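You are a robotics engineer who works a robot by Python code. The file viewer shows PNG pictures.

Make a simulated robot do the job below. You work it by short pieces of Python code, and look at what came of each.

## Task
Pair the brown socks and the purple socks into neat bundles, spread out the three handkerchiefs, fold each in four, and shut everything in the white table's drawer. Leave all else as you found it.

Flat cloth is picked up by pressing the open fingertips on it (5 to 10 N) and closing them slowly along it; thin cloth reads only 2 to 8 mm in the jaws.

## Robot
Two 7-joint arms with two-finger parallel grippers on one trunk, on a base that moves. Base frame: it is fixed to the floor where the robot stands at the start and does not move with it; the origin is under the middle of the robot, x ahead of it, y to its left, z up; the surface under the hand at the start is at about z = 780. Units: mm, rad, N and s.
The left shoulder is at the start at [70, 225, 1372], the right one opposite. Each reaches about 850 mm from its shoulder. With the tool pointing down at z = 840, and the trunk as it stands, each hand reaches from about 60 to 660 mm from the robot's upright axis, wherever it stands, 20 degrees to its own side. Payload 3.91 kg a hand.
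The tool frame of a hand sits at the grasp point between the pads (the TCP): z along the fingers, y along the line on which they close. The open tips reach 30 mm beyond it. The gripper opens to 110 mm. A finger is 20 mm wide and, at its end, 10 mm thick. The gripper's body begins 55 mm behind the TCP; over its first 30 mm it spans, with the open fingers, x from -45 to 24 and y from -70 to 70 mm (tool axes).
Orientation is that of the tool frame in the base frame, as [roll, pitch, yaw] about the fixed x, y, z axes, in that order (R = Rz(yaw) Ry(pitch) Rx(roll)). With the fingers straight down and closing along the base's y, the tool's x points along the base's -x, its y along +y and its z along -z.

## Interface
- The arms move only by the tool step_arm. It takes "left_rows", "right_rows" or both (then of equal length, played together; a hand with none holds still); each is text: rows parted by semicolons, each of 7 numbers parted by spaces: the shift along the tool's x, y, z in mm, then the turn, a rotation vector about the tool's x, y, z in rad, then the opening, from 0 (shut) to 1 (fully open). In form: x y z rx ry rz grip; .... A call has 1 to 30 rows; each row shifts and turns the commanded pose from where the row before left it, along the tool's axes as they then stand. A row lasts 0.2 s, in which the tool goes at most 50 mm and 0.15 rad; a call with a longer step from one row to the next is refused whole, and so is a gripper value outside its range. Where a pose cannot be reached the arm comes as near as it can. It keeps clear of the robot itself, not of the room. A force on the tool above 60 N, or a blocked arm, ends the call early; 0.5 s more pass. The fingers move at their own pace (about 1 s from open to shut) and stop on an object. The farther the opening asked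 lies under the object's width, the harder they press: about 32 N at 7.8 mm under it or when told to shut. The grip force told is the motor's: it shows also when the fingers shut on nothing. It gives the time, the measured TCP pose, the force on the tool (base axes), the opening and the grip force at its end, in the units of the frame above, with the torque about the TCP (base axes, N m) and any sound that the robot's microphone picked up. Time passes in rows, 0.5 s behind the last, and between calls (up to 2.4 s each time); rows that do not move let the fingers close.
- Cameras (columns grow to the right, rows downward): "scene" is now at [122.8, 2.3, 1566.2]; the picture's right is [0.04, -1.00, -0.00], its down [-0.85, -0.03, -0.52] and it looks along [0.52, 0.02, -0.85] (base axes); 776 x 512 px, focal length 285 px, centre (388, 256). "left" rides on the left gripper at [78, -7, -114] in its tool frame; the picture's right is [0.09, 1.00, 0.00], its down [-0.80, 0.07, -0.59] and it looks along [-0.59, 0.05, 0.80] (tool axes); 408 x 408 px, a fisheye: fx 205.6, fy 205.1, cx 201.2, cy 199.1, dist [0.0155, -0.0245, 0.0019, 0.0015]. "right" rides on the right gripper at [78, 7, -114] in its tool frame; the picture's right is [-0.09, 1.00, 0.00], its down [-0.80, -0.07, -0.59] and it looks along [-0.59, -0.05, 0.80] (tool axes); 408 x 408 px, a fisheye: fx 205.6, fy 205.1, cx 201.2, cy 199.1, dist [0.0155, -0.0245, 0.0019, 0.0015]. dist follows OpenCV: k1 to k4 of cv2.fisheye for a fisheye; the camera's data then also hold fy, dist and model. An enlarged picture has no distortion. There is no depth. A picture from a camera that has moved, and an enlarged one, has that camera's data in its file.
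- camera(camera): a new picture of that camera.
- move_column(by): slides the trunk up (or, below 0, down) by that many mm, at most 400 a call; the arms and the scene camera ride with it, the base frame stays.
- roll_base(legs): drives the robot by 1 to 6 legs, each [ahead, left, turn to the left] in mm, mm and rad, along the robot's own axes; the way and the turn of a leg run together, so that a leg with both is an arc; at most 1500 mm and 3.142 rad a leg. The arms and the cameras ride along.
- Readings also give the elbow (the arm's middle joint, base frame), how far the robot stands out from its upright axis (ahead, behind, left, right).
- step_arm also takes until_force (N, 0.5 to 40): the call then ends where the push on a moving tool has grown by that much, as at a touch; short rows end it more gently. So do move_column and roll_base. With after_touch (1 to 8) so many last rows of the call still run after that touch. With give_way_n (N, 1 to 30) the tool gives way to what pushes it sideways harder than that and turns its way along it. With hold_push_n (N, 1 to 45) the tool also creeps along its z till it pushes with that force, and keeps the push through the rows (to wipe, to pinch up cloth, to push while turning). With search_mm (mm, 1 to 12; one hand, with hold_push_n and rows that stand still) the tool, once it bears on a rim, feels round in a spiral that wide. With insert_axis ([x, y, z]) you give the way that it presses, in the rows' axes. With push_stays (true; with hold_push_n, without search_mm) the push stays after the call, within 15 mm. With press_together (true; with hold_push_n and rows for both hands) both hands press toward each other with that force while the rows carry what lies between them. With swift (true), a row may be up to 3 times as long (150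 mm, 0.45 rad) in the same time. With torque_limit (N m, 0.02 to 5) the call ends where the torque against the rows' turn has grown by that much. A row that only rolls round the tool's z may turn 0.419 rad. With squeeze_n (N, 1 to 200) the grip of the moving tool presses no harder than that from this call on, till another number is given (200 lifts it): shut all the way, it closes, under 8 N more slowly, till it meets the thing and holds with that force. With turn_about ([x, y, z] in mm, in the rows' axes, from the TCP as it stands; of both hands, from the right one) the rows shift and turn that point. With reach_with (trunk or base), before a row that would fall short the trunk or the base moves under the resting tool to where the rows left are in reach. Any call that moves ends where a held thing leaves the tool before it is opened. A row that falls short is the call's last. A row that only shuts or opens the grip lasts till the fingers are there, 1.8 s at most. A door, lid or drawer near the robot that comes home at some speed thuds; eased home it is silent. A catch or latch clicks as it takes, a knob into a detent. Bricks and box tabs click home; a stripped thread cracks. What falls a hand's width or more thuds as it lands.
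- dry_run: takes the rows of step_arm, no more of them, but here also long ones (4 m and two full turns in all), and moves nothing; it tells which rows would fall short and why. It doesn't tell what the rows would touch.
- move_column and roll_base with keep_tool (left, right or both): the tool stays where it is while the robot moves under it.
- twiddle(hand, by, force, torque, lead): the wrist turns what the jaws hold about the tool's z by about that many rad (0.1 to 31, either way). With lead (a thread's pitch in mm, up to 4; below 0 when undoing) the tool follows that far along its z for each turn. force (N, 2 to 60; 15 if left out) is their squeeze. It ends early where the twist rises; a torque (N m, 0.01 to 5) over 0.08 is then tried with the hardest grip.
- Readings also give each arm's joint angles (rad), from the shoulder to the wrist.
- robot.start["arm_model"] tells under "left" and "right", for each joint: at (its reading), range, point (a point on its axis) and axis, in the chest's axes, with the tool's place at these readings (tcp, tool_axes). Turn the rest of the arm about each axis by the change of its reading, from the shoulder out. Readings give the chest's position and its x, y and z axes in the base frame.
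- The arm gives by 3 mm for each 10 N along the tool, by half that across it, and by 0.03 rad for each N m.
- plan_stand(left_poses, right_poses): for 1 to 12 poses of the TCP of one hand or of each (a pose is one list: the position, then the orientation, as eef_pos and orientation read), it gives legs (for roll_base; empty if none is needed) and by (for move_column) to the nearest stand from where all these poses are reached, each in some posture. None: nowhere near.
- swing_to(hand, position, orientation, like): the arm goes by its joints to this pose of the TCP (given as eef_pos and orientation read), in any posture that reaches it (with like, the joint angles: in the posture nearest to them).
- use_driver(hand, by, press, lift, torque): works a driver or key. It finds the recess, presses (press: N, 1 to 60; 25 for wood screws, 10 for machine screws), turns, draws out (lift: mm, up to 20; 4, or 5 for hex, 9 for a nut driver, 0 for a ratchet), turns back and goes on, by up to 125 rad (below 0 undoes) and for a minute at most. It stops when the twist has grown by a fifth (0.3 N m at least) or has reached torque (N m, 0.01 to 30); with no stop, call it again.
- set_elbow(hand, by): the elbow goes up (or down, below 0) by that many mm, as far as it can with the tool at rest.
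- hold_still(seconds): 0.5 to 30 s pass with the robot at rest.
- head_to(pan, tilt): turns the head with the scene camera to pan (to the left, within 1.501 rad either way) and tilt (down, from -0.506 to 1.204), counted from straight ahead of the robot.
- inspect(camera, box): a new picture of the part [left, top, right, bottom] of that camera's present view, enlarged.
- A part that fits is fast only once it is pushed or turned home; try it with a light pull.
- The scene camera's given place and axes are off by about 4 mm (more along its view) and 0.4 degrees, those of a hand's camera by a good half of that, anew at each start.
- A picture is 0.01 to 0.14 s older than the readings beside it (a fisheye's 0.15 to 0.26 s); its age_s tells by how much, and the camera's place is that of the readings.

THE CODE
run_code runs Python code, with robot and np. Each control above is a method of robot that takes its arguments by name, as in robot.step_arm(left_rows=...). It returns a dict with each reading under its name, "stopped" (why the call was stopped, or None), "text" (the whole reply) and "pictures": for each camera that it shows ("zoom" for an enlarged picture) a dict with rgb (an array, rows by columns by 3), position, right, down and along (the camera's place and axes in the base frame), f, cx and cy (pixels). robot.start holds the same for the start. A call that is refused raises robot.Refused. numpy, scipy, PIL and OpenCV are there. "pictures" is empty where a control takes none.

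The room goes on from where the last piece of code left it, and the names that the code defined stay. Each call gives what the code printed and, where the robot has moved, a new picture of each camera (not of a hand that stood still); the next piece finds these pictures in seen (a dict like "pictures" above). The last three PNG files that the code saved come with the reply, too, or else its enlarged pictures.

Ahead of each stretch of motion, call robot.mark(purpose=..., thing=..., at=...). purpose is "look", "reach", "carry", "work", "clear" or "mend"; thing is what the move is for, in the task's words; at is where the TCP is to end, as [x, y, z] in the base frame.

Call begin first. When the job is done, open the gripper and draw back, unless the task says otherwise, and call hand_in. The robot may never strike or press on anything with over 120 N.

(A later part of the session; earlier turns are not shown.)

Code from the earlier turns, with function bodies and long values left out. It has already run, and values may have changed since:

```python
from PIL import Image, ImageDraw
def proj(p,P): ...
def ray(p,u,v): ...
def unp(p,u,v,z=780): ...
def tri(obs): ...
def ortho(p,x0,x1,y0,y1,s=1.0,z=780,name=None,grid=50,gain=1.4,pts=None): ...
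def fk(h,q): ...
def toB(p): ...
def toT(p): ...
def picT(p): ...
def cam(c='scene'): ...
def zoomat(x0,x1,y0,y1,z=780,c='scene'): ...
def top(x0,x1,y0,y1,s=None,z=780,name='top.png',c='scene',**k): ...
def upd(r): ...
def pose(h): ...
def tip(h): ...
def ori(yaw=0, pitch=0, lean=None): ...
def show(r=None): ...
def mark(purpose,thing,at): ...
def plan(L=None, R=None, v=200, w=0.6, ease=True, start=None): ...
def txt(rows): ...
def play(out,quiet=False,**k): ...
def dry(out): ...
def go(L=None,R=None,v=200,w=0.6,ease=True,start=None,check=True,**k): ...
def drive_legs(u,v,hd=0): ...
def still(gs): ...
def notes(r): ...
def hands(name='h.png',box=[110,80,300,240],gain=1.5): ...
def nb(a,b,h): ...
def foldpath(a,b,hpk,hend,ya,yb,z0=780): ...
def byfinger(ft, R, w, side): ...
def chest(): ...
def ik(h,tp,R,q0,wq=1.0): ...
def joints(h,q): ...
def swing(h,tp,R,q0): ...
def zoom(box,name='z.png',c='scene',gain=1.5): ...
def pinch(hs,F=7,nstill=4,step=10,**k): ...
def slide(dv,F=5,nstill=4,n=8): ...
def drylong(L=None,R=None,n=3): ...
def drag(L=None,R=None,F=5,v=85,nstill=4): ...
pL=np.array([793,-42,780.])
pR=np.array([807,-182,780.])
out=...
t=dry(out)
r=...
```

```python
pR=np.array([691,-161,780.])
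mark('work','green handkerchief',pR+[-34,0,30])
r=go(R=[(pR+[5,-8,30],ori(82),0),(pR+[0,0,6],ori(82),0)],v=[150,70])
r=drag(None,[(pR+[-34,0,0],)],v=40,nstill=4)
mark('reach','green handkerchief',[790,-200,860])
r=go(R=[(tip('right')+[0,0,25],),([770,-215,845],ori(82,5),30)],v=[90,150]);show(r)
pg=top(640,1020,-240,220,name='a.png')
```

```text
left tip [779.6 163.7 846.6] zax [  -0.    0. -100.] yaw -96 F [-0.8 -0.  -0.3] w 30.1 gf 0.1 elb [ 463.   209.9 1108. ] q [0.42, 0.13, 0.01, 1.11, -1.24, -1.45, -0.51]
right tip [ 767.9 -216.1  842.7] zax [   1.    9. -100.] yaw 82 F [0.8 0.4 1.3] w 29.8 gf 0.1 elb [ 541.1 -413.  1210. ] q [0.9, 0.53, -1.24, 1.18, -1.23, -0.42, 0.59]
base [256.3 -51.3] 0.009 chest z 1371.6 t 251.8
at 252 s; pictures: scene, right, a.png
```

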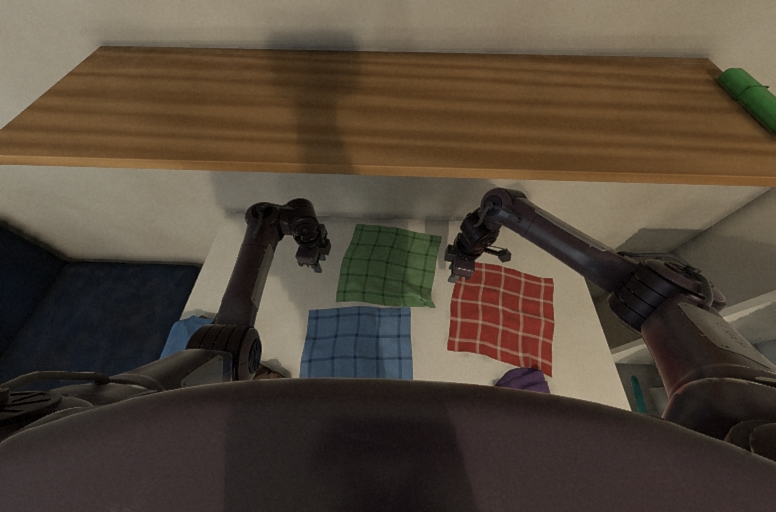

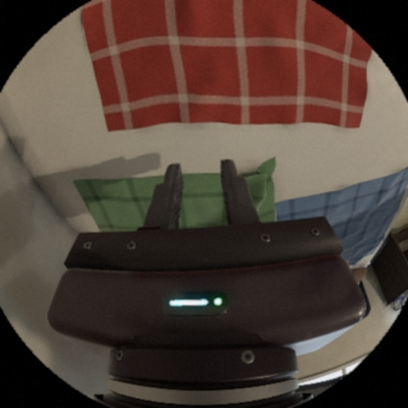

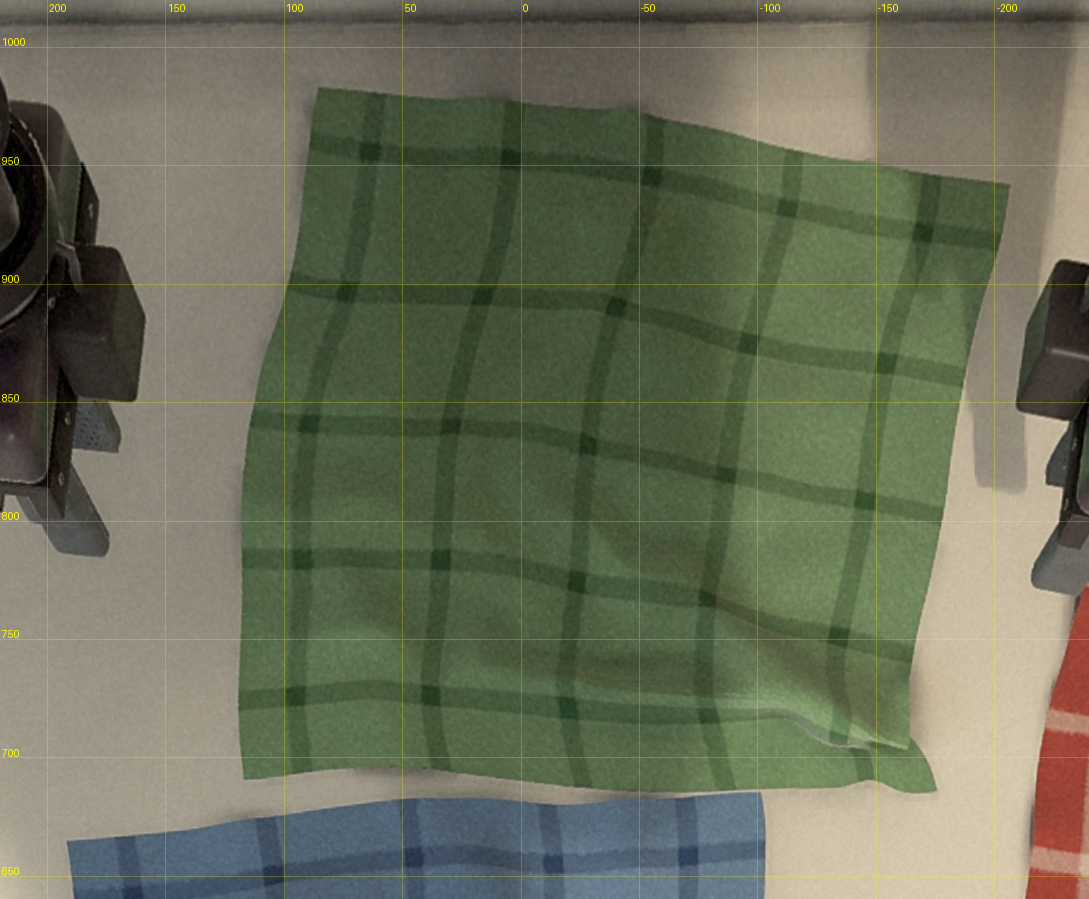

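```python
pR=np.array([694,-162,780.])
mark('mend','green handkerchief',pR+[0,0,30])
r=go(R=[(pR+[5,-8,30],ori(82),0),(pR+[0,0,4],ori(82),0)],v=[150,70]);show(r)
r=upd(robot.step_arm(right_rows=still([0]*4),hold_push_n=6));show(r)
zoom([150,110,270,210],c='right',gain=2)
```

```text
left tip [779.9 164.  846.3] zax [  -0.    0. -100.] yaw -96 F [ 0.1 -0.  -0.3] w 30.1 gf 0.0 elb [ 463.   209.9 1108. ] q [0.42, 0.13, 0.01, 1.11, -1.23, -1.45, -0.51]
right tip [ 693.5 -160.8  783.5] zax [   0.    0. -100.] yaw 82 F [ 1.8 -0.4  1.2] w 0.0 gf 25.2 elb [ 526.  -385.2 1173. ] q [0.77, 0.43, -1.34, 1.25, -1.14, -0.62, 0.73]
base [256.3 -51.3] 0.009 chest z 1371.6 t 253.3
left tip [779.5 163.8 846.5] zax [  -0.    0. -100.] yaw -96 F [ 0.1 -0.1 -0.3] w 30.1 gf 0.1 elb [ 464.1  210.8 1108. ] q [0.42, 0.13, 0.01, 1.11, -1.23, -1.45, -0.51]
right tip [ 694.3 -161.3  781.9] zax [   1.    0. -100.] yaw 82 F [ 1.5 -0.6  5.1] w 0.0 gf 24.9 elb [ 526.  -385.2 1173. ] q [0.77, 0.43, -1.34, 1.24, -1.13, -0.62, 0.72]
base [256.3 -51.3] 0.009 chest z 1371.7 t 254.3
at 254 s; pictures: scene, right, z.png
```

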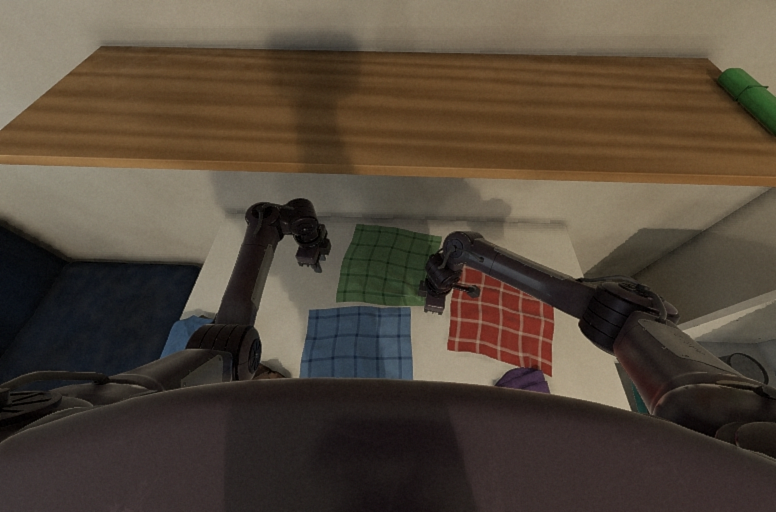

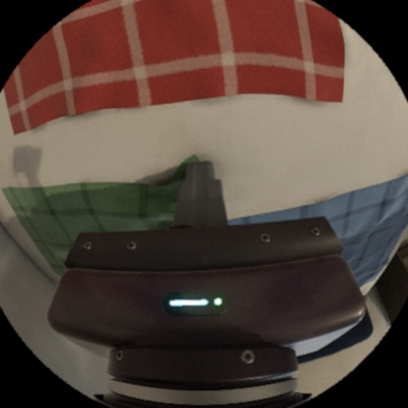

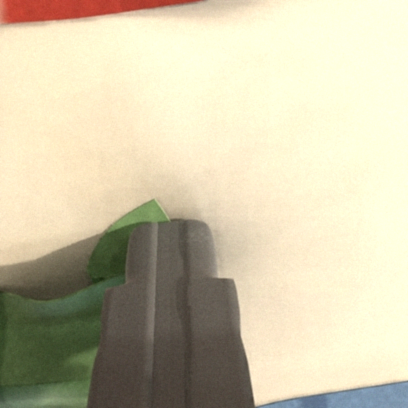

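```python
pc=picT(robot.inspect(camera='right',box=[150,110,270,210])['pictures']['zoom']);print('corner by hand cam',unp(pc,156,200,781))
mark('mend','green handkerchief',pR+[-34,0,30])
r=drag(None,[(tip('right')+[-34,0,0],)],v=40,nstill=1,F=6);show(r)
zoom([120,110,270,210],c='right',gain=2)
```

```text
corner by hand cam [ 694.9 -175.9  781. ]
left tip [779.6 163.9 846.4] zax [  -0.    0. -100.] yaw -96 F [ 0.1 -0.1 -0.3] w 30.1 gf 0.0 elb [ 464.1  210.8 1108. ] q [0.42, 0.13, 0.01, 1.11, -1.23, -1.45, -0.51]
right tip [ 661.9 -161.2  781.7] zax [   1.    0. -100.] yaw 82 F [3.4 0.9 7.5] w 0.0 gf 25.5 elb [ 510.1 -401.6 1168. ] q [0.72, 0.49, -1.35, 1.37, -1.13, -0.67, 0.78]
base [256.3 -51.3] 0.009 chest z 1371.6 t 256.2
at 256 s; pictures: scene, right, z.png
```

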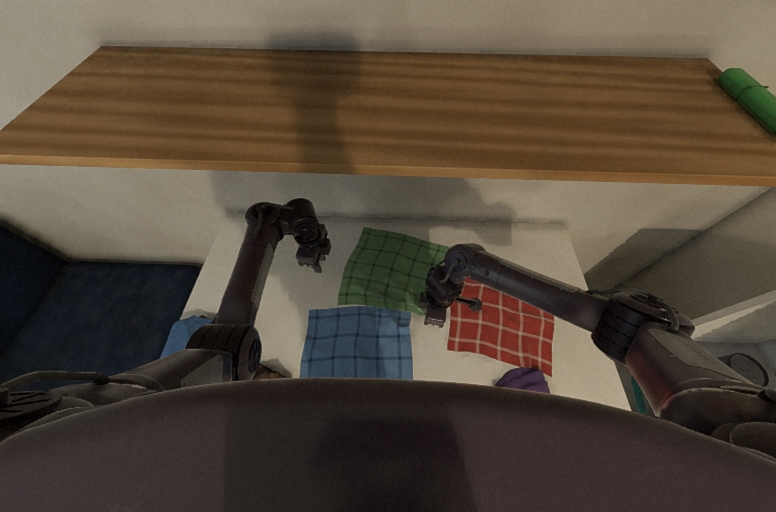

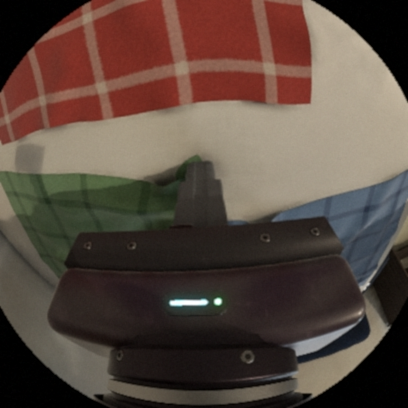

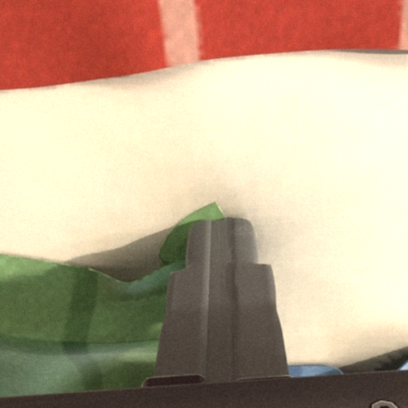

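```python
mark('clear','green handkerchief',[700,-120,860])
r=go(R=[(tip('right')+[0,0,22],),([715,-135,835],ori(78,0),30)],v=[80,120]);show(r)
pc=zoom([200,90,320,190],c='right',gain=1.8,name='b.png');Image.open('b.png').resize((900,900),Image.LANCZOS).save('b.png')
pg=top(600,1020,-280,220,name='a.png')
```

```text
left tip [779.5 163.8 846.4] zax [  -0.    0. -100.] yaw -96 F [ 0.3 -0.9 -0.8] w 30.1 gf 0.0 elb [ 463.   209.9 1108. ] q [0.42, 0.13, 0.01, 1.11, -1.24, -1.45, -0.51]
right tip [ 713.3 -135.5  832.5] zax [  -1.   -1. -100.] yaw 78 F [0.5 0.9 0.6] w 29.8 gf 0.0 elb [ 545.2 -365.1 1184. ] q [0.84, 0.36, -1.26, 1.24, -1.33, -0.63, 0.9]
base [256.3 -51.3] 0.009 chest z 1371.6 t 258.0
at 258 s; pictures: scene, right, b.png, a.png
```

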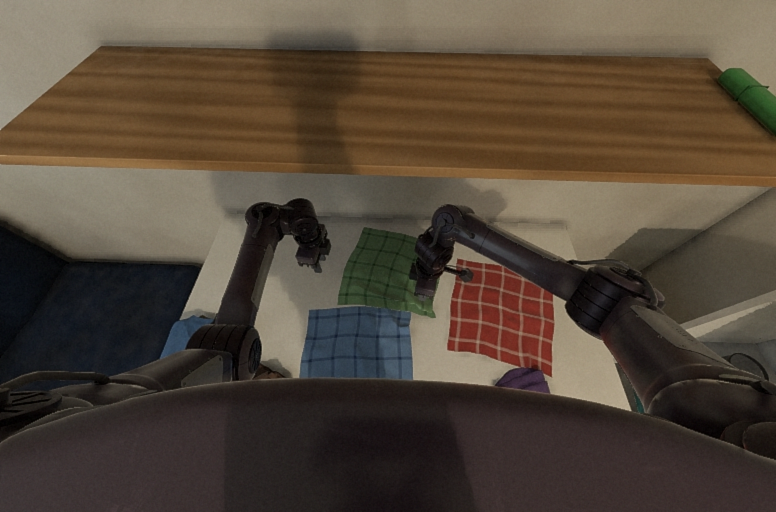

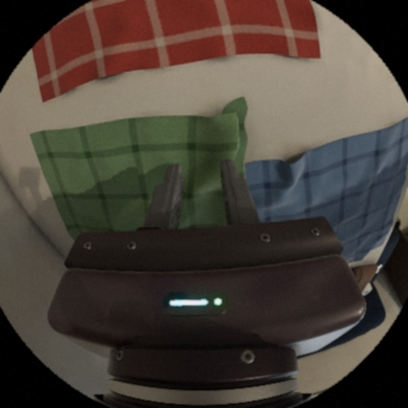

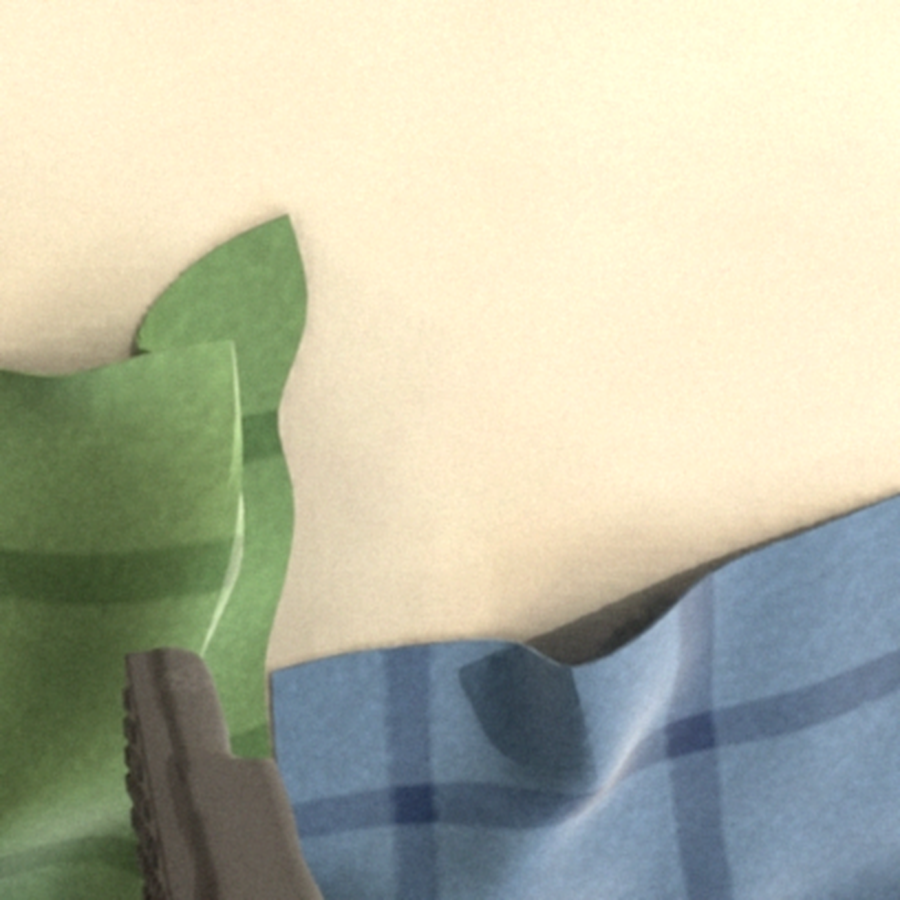

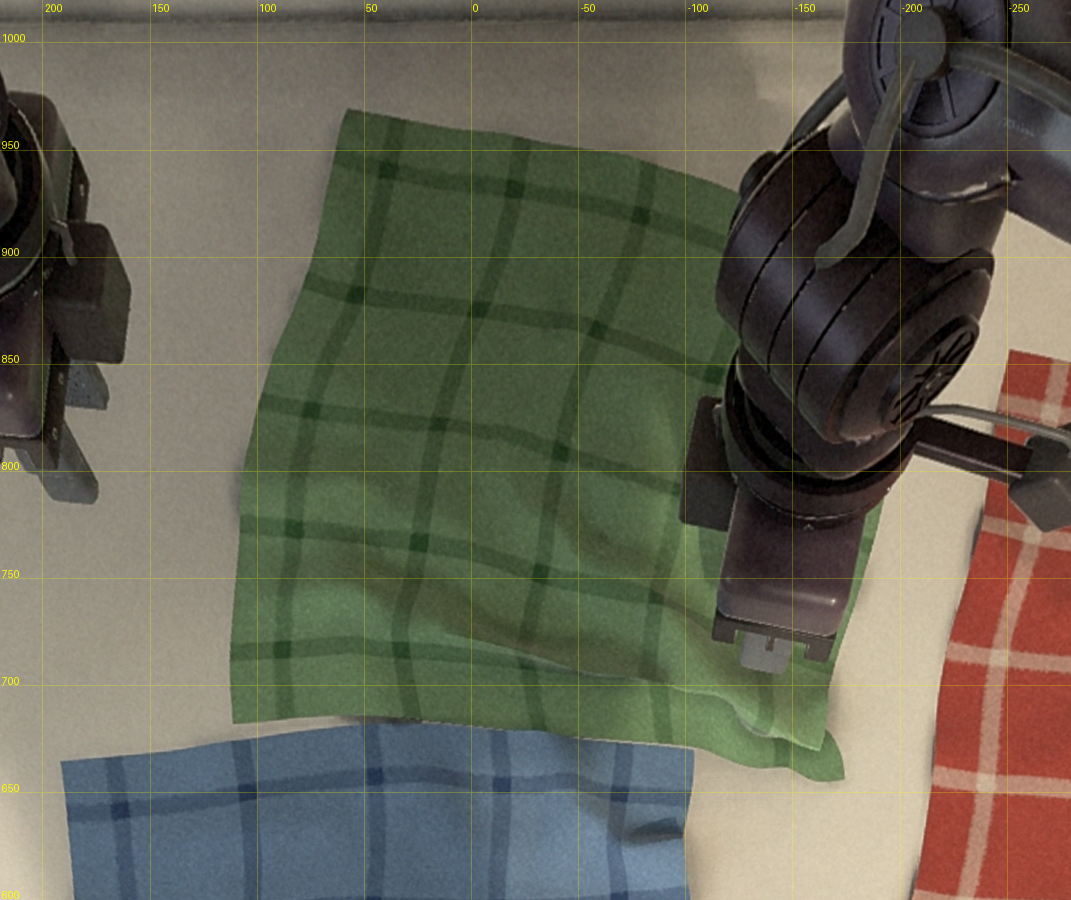

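```python
k=408/900
for n,(x,y,z) in dict(tip=(289,214,781),fold=(233,342,788),edge=(281,420,781),edge2=(270,673,782),side=(137,345,782)).items(): print(n,unp(pc,x*k,y*k,z))
prr=cam('right');pll=cam('left');sc=cam()
def pair(x0,x1,y0,y1,c,name):
    a=ortho(zoomat(x0,x1,y0,y1,781,'scene'),x0,x1,y0,y1,3,781,'t1.png',grid=20,gain=1.7);b=ortho(zoomat(x0,x1,y0,y1,781,c),x0,x1,y0,y1,3,781,'t2.png',grid=20,gain=1.7)
    Image.fromarray(np.hstack([np.array(Image.open('t1.png')),np.array(Image.open('t2.png'))])).save(name)
pair(560,760,-280,-80,'right','a.png');pair(620,840,40,240,'left','b.png');Image.open('a.png').save('a.png')
```

```text
tip [ 659.5 -174.6  781. ]
fold [ 671.  -161.9  788. ]
edge [ 665.1 -146.8  781. ]
edge2 [ 673.9 -104.9  782. ]
side [ 684.2 -164.1  782. ]
at 258 s; pictures: t2.png, b.png, a.png
```

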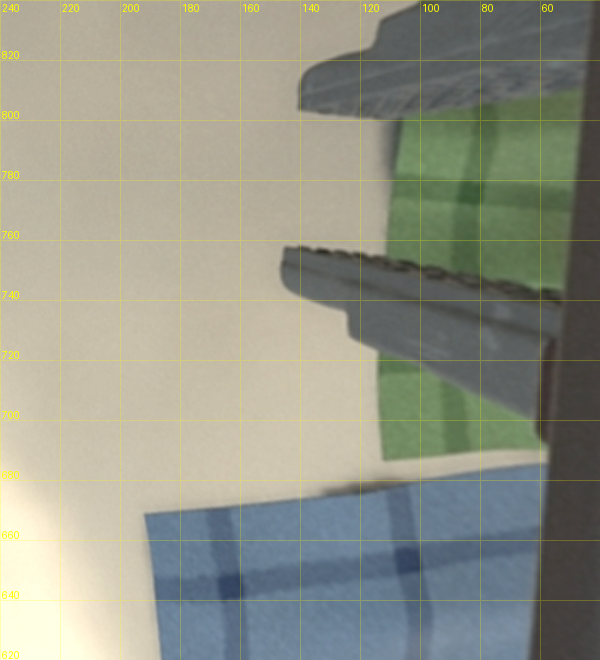

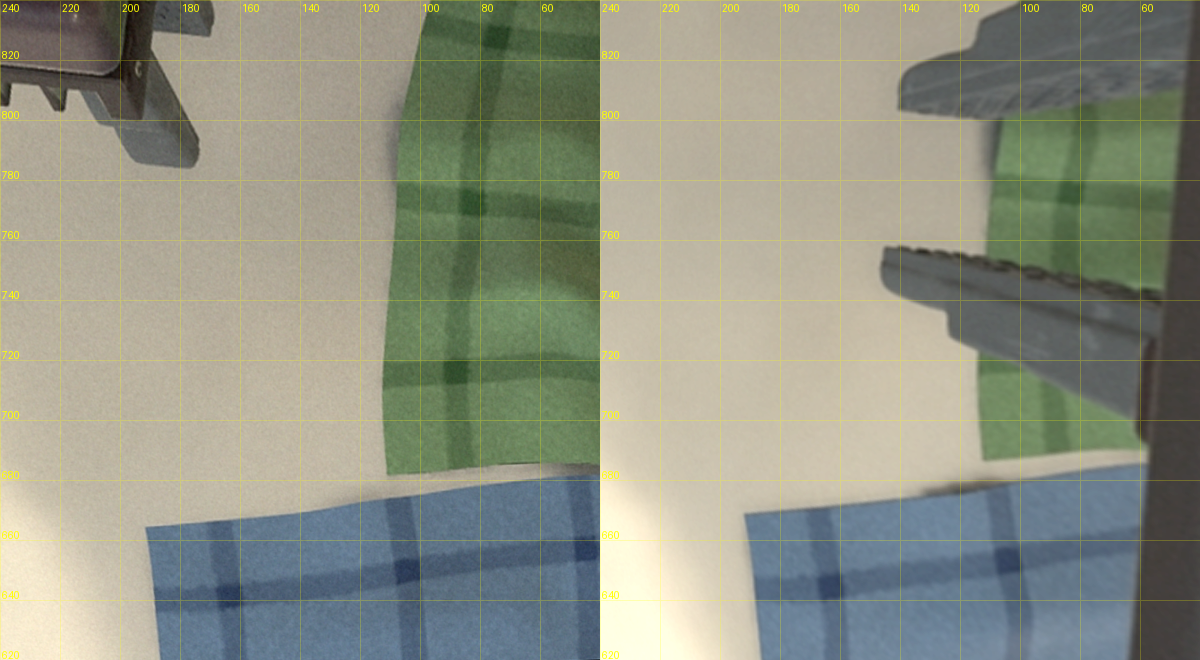

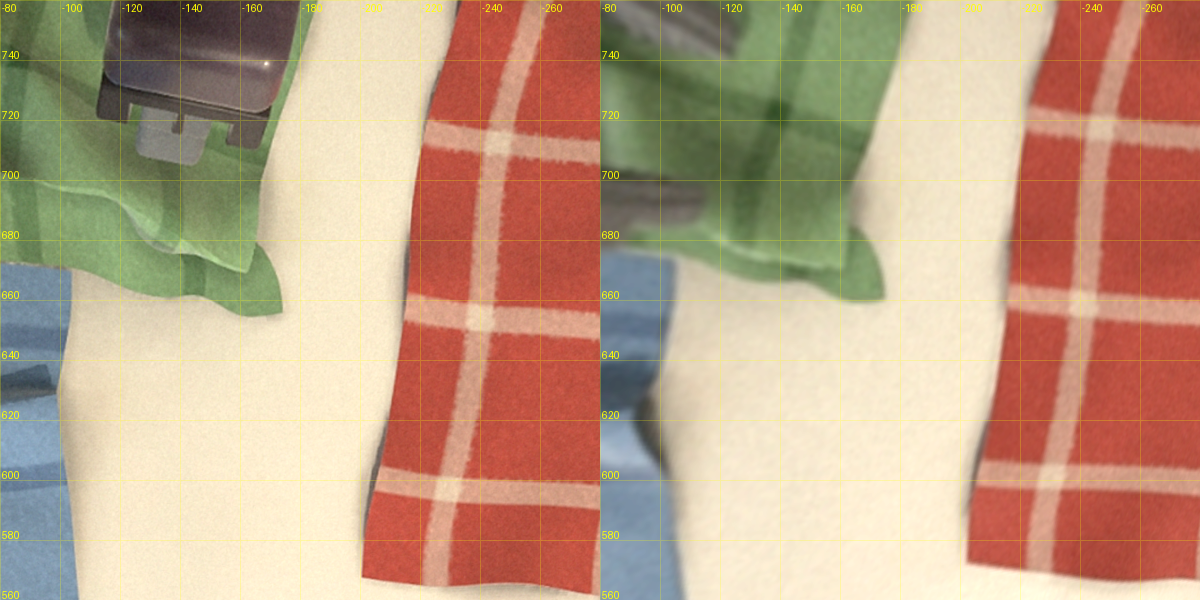

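```python
def picS(p):
    q=picT(p)
    if q['position'][2]>1300: q['position']=q['position']+[4,0,0]
    return q
def cam(c='scene'): return picS(robot.camera(camera=c)['pictures'][c])
def zoomat(x0,x1,y0,y1,z=780,c='scene'):
    p=cam(c)
    uv=proj(p,[[x0,y0,z],[x0,y1,z],[x1,y0,z],[x1,y1,z]])
    h,w=p['rgb'].shape[:2]
    box=[max(0,int(uv[:,0].min())),max(0,int(uv[:,1].min())),min(w,int(uv[:,0].max())+1),min(h,int(uv[:,1].max())+1)]
    return picS(robot.inspect(camera=c,box=box)['pictures']['zoom'])
print(unp(cam('right'),31,133,781))
pL=np.array([671,-165,780.]);RL=ori(-8,40)
pR=np.array([893,-205,780.]);RR=ori(75,0,lean=(28,5))
mark('mend','green handkerchief',pL+[-19,0,30])
out=plan(L=[([700,20,860],ori(-55,20),0),(pL+[-8,10,45],RL,0),(pL+[0,0,12],RL,0)],R=[([830,-200,850],ori(75,0,lean=(18,5)),0),(pR+[-5,0,35],RR,0),(pR+[0,0,10],RR,0)],v=[200,180,70],w=0.7)
t=dry(out)
t2=drylong(R=[(pR+[0,0,10],RR),(pR+[45,0,5],RR)])
if 'short' not in t+t2:
    r=play(out);show(r);hands(box=[140,90,270,200],gain=1.8)
```

```text
[ 901.2 -229.3  781. ]
dry(16): every row is in reach
drylong: every row is in reach
left tip [ 670.8 -164.7  791.9] zax [ 63.  -9. -77.] yaw -8 F [-0.5 -0.3 -0.6] w 0.0 gf 23.5 elb [ 359.2  132.5 1076. ] q [0.09, -0.07, -1.21, 1.18, 0.77, -0.74, 0.39]
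right tip [ 893.  -206.5  789.1] zax [ 47.   4. -88.] yaw 72 F [0.6 0.7 1.2] w 0.0 gf 24.9 elb [ 542.3 -373.9 1185. ] q [0.84, 0.39, -1.39, 0.91, -0.48, -0.5, 0.36]
base [256.3 -51.3] 0.009 chest z 1371.4 t 262.4
at 263 s; pictures: scene, right, left, h.png
```

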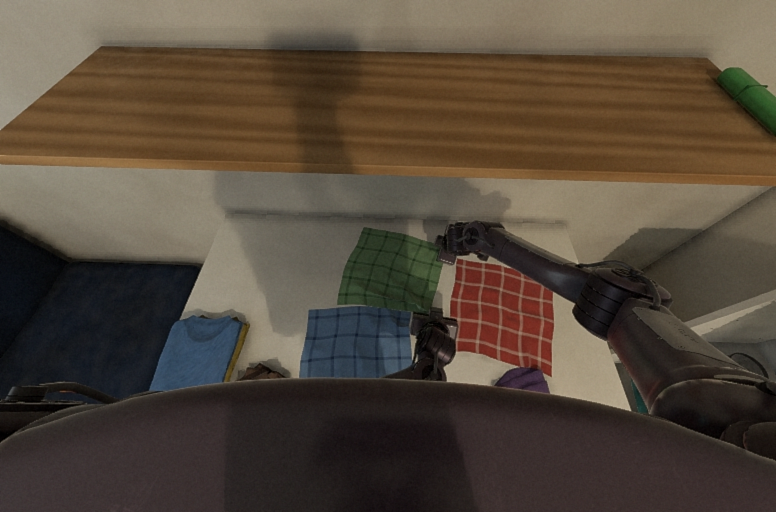

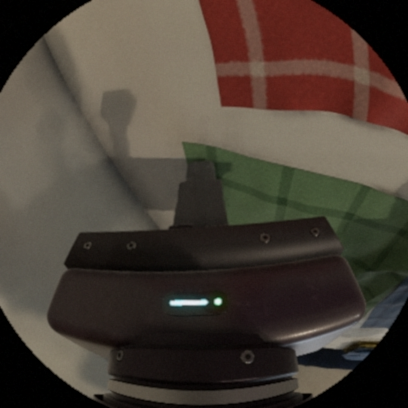

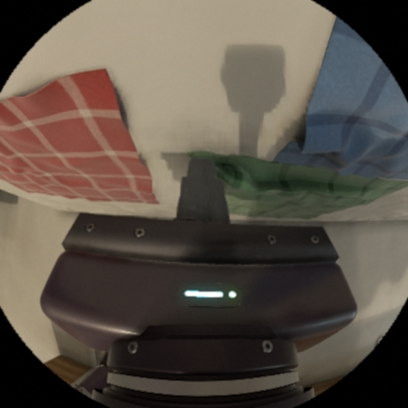

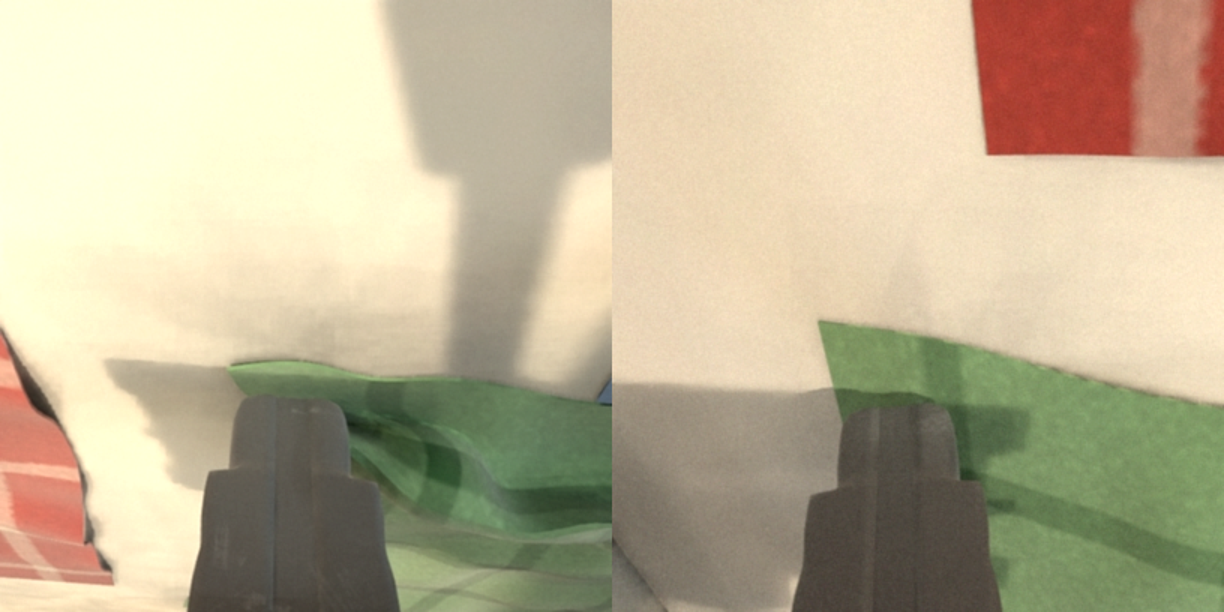

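```python
r=go(L=[(tip('left')+[-0.5,0,-3],)],R=[(tip('right')+[-5,0,-2],)],v=30)
r=upd(robot.step_arm(left_rows=still([0]*4),right_rows=still([0]*4),hold_push_n=6));show(r)
mark('mend','green handkerchief',tip('right')+[30,0,26])
r=drag([(tip('left'),)],[(tip('right')+[44,3,0],)],v=40,nstill=0,F=6);show(r)
hands(box=[120,90,290,220],gain=1.6)
```

```text
left tip [ 674.5 -165.9  787.5] zax [ 64.  -9. -77.] yaw -8 F [-1.9 -0.3  6.3] w 0.0 gf 23.9 elb [ 361.7  128.2 1077. ] q [0.1, -0.08, -1.2, 1.15, 0.75, -0.72, 0.41]
right tip [ 890.1 -204.5  786.3] zax [ 47.   4. -88.] yaw 72 F [-0.3  1.3  5.6] w 0.0 gf 25.2 elb [ 541.5 -371.8 1182.9] q [0.84, 0.38, -1.39, 0.9, -0.47, -0.49, 0.35]
base [256.2 -51.3] 0.009 chest z 1371.6 t 265.2
left tip [ 675.4 -166.1  787.5] zax [ 64.  -9. -77.] yaw -8 F [-1.8 -0.3  6.1] w 0.0 gf 24.0 elb [ 361.7  128.2 1076. ] q [0.1, -0.08, -1.2, 1.15, 0.75, -0.72, 0.41]
right tip [ 932.3 -202.2  787.1] zax [ 47.   4. -88.] yaw 72 F [1.7 1.7 1.2] w 0.0 gf 25.0 elb [ 562.9 -321.8 1191. ] q [0.9, 0.21, -1.37, 0.58, -0.49, -0.37, 0.27]
base [256.3 -51.3] 0.009 chest z 1371.5 t 267.0
at 267 s; pictures: scene, right, left, h.png
```

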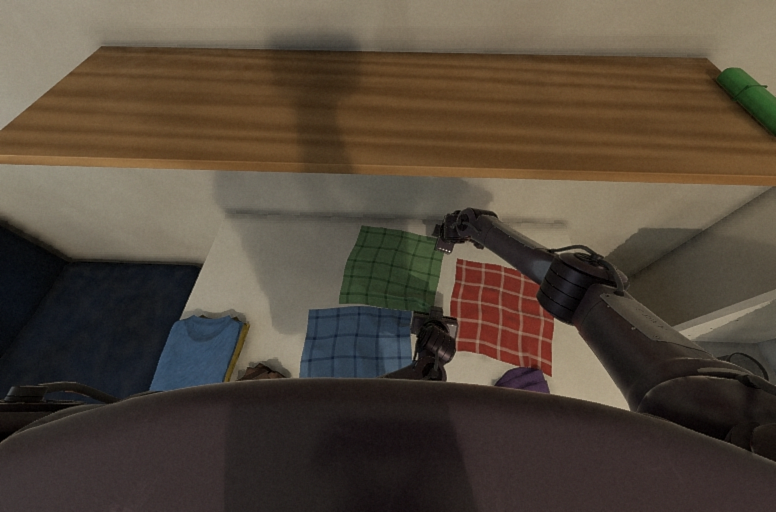

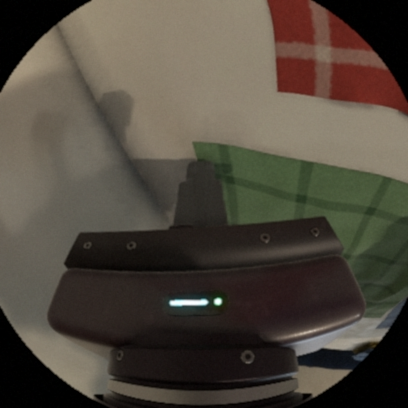

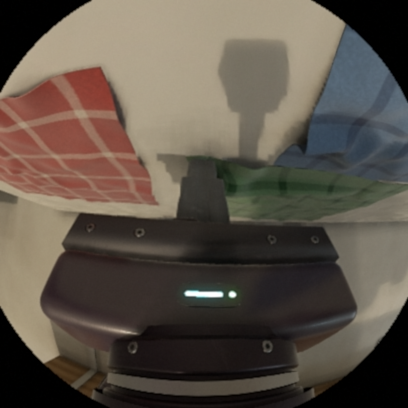

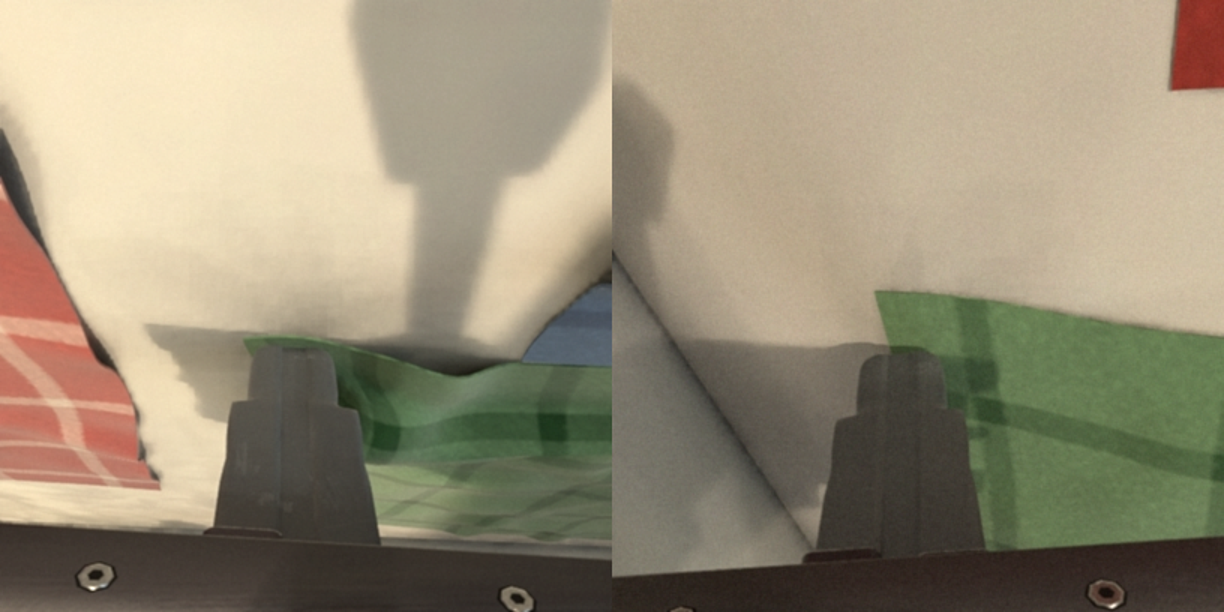

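```python
mark('reach','green handkerchief',[790,150,880])
r=go(L=[(tip('left')+[-8,0,22],),([690,10,860],ori(-55,18),20),([790,160,845],ori(-98),30)],R=[(tip('right')+[-5,0,22],),([850,-235,850],ori(76,0,lean=(14,5)),20),([780,-245,845],ori(80),30)],v=[90,200,200],w=0.7);show(r)
pg=top(600,1020,-280,220,name='a.png')
```

```text
left tip [789.8 160.8 843.3] zax [  -0.    0. -100.] yaw -98 F [ 0.6  0.6 -1. ] w 30.1 gf 0.1 elb [ 464.7  206.7 1108. ] q [0.42, 0.11, 0.0, 1.1, -1.1, -1.46, -0.66]
right tip [ 779.8 -244.   845.2] zax [   0.    0. -100.] yaw 80 F [-0.9  0.6  0.8] w 31.0 gf 0.1 elb [ 544.7 -407.3 1210. ] q [0.91, 0.51, -1.2, 1.1, -1.29, -0.51, 0.59]
base [256.3 -51.3] 0.009 chest z 1371.4 t 271.2
at 271 s; pictures: scene, right, left, a.png
```

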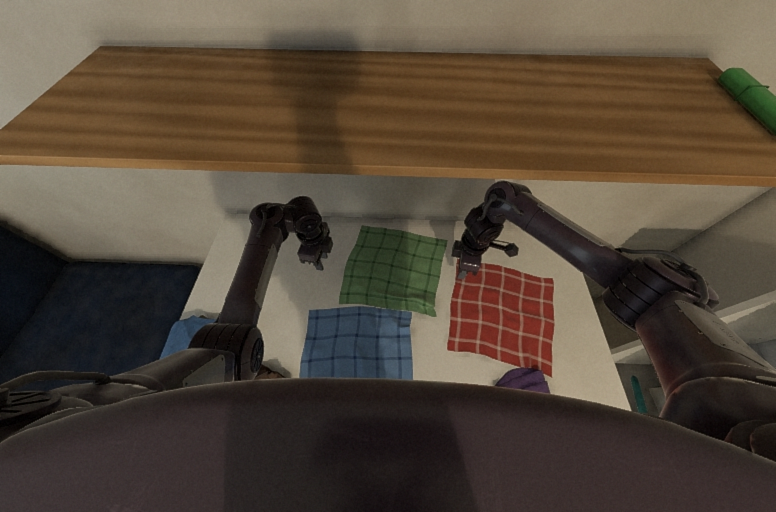

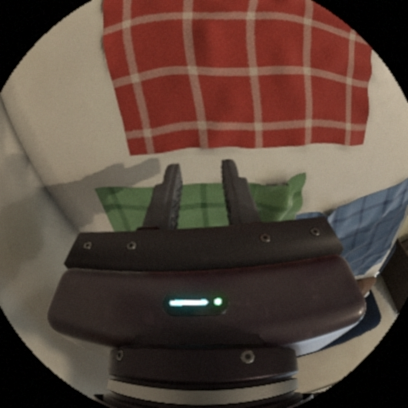

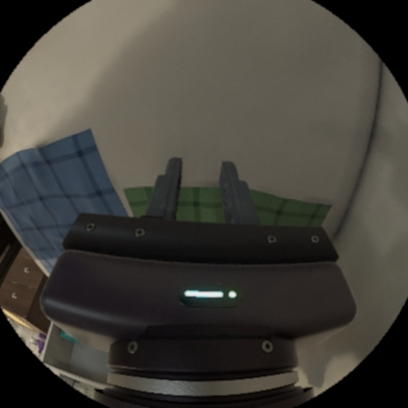

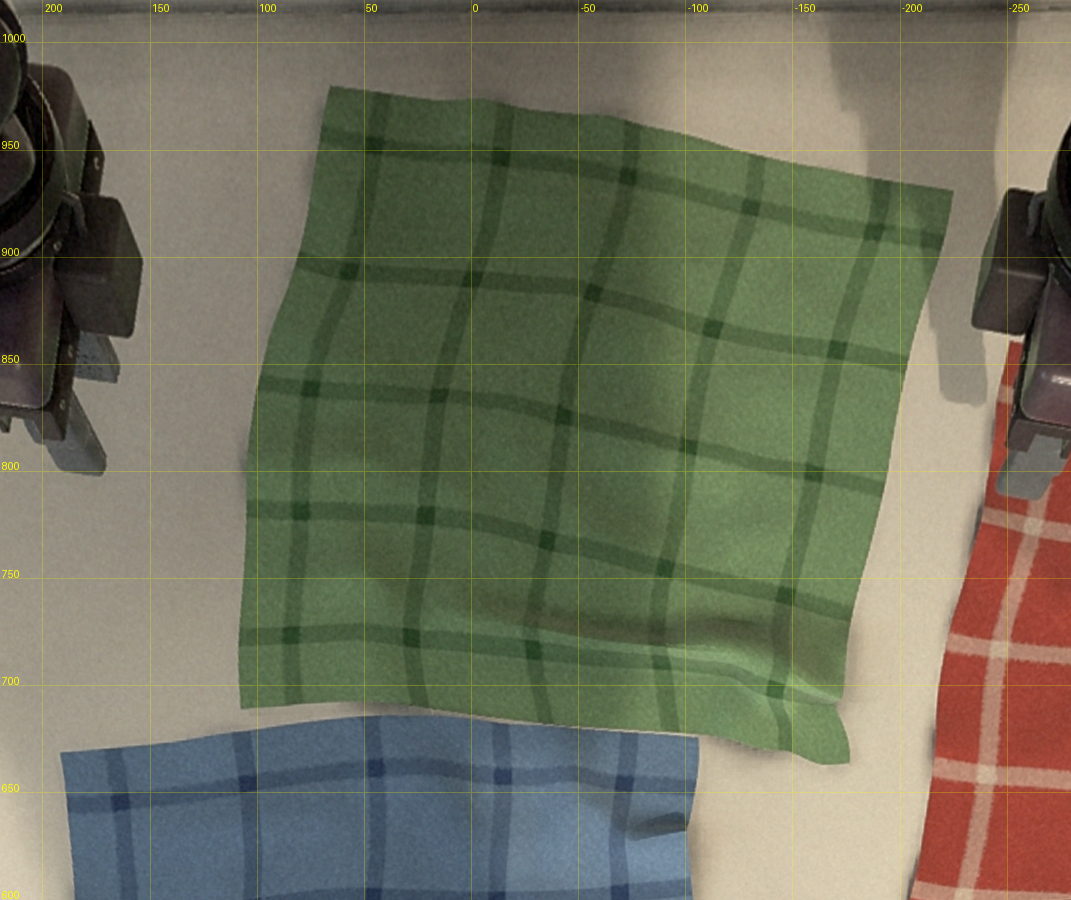

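```python
mark('reach','blue handkerchief',[670,40,880])
r=upd(robot.roll_base(legs=drive_legs(135,95)));notes(r);show(r)
pg=top(360,740,-170,360,name='a.png')
```

```text
left tip [672.1 301.3 842.9] zax [  -0.    0. -100.] yaw -99 F [ 0.7  0.1 -0.9] w 30.1 gf 0.2 elb [ 348.4  350.9 1108. ] q [0.42, 0.11, -0.0, 1.1, -1.1, -1.46, -0.66]
right tip [ 657.7 -102.9  845.3] zax [   0.    0. -100.] yaw 79 F [0.6 0.3 1.8] w 31.0 gf 0.0 elb [ 421.3 -263.4 1210. ] q [0.91, 0.51, -1.2, 1.1, -1.29, -0.5, 0.59]
base [136.3  95.4] -0.004 chest z 1371.5 t 273.4
at 273 s; pictures: scene, right, left, a.png
```

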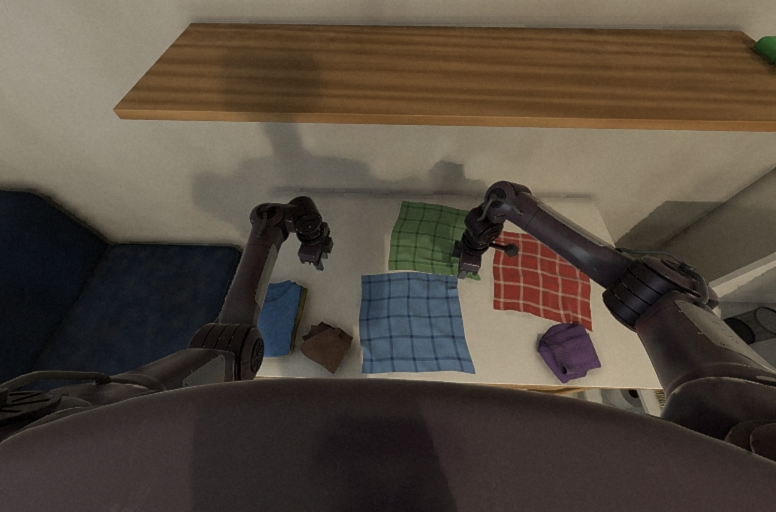

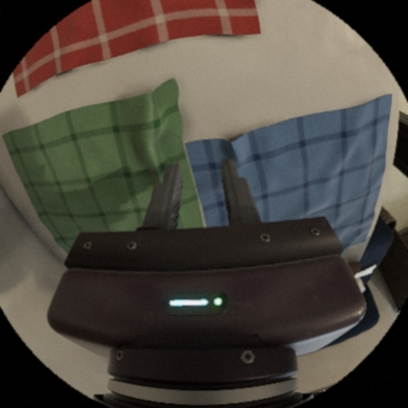

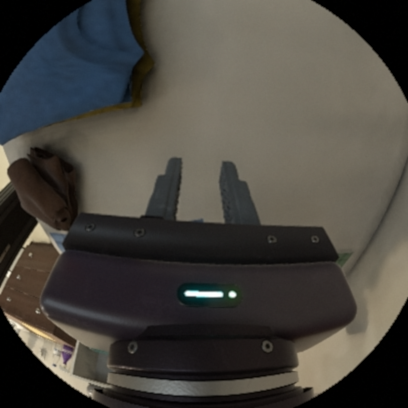

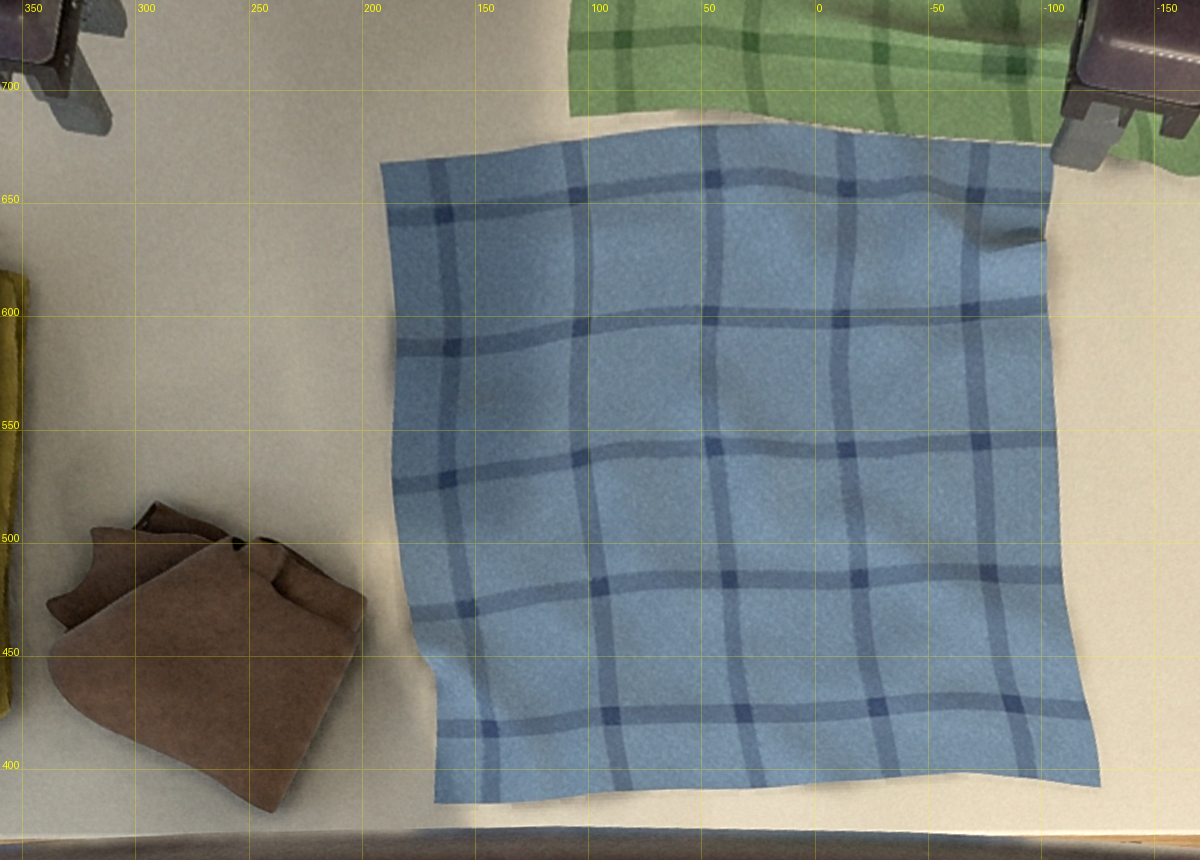

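```python
pN=np.array([406,24,780.]);pF=np.array([670,42.5,780.])
RN=ori(4);RF=ori(-176)
mark('reach','blue handkerchief',pF+[0,0,35])
AL=[(pF+[0,40,50],ori(-160),30),(pF+[0,0,5],RF,30)];AR=[(pN+[15,-20,50],ori(15),30),(pN+[0,0,5],RN,30)]
lay=[(0,60),(-10,130),(-40,165),(-25,125),(20,88),(70,45),(112,8)]
t=drylong(AL+[(pF+[0,a,h],RF) for a,h in lay],AR+[(pN+[0,a,h],RN) for a,h in lay])
if 'short' not in t:
    r=go(L=AL,R=AR,v=[200,90],w=0.7);show(r);hands(box=[120,90,290,220])
```

```text
drylong: left hand would fall short: row 2, 5 (row 2: the arm would meet the robot's body; short by 9.0 mm and 0.035 rad; another posture of the arm reaches the last pose; with reach_with the robot looks for a place from which the rows are in reach)
at 273 s; pictures: scene
```

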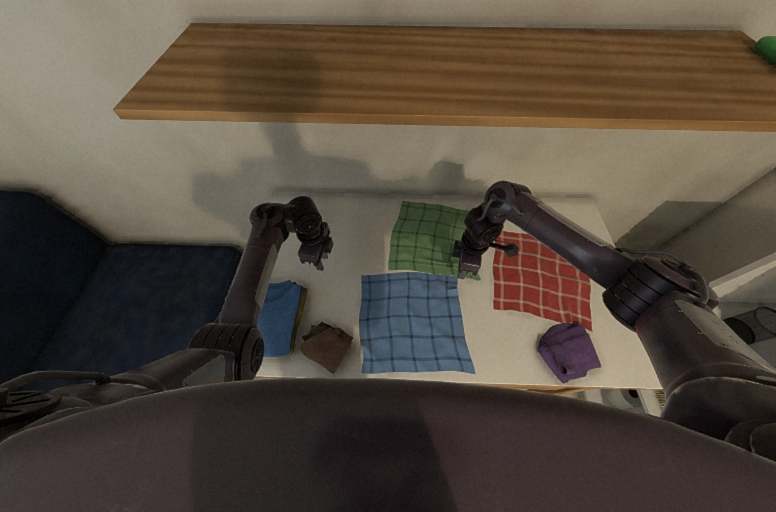

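```python
for pit in (-12,-20):
    RF=ori(-176,pit);dz=10*np.sin(np.radians(abs(pit)))
    pF=np.array([673,42.7,780+dz])
    AL=[(pF+[0,40,50],ori(-160,pit*.8),30),(pF+[0,0,5],RF,30)]
    t=drylong(AL+[(pF+[0,a,h],RF) for a,h in lay],AR+[(pN+[0,a,h],RN) for a,h in lay])
    if 'short' not in t: break
if 'short' not in t:
    r=go(L=AL,R=AR,v=[200,90],w=0.7);show(r);hands(box=[120,90,290,220])
```

```text
drylong: every row is in reach
left tip [673.7  42.4 786.6] zax [ 21.   2. -98.] yaw -176 F [ 1.3 -0.3 -0.4] w 30.1 gf 0.0 elb [ 415.7  266.2 1161. ] q [0.75, -0.11, -1.09, 0.66, -0.72, -0.91, -1.43]
right tip [406.   22.4 784.5] zax [   1.   -0. -100.] yaw 4 F [ 0.7  0.5 -1. ] w 31.0 gf 0.1 elb [ 342.7 -265.  1140. ] q [0.53, 0.52, -1.42, 1.69, -1.15, -0.91, 2.38]
base [136.3  95.3] -0.004 chest z 1371.4 t 277.2
at 277 s; pictures: scene, right, left, h.png
```

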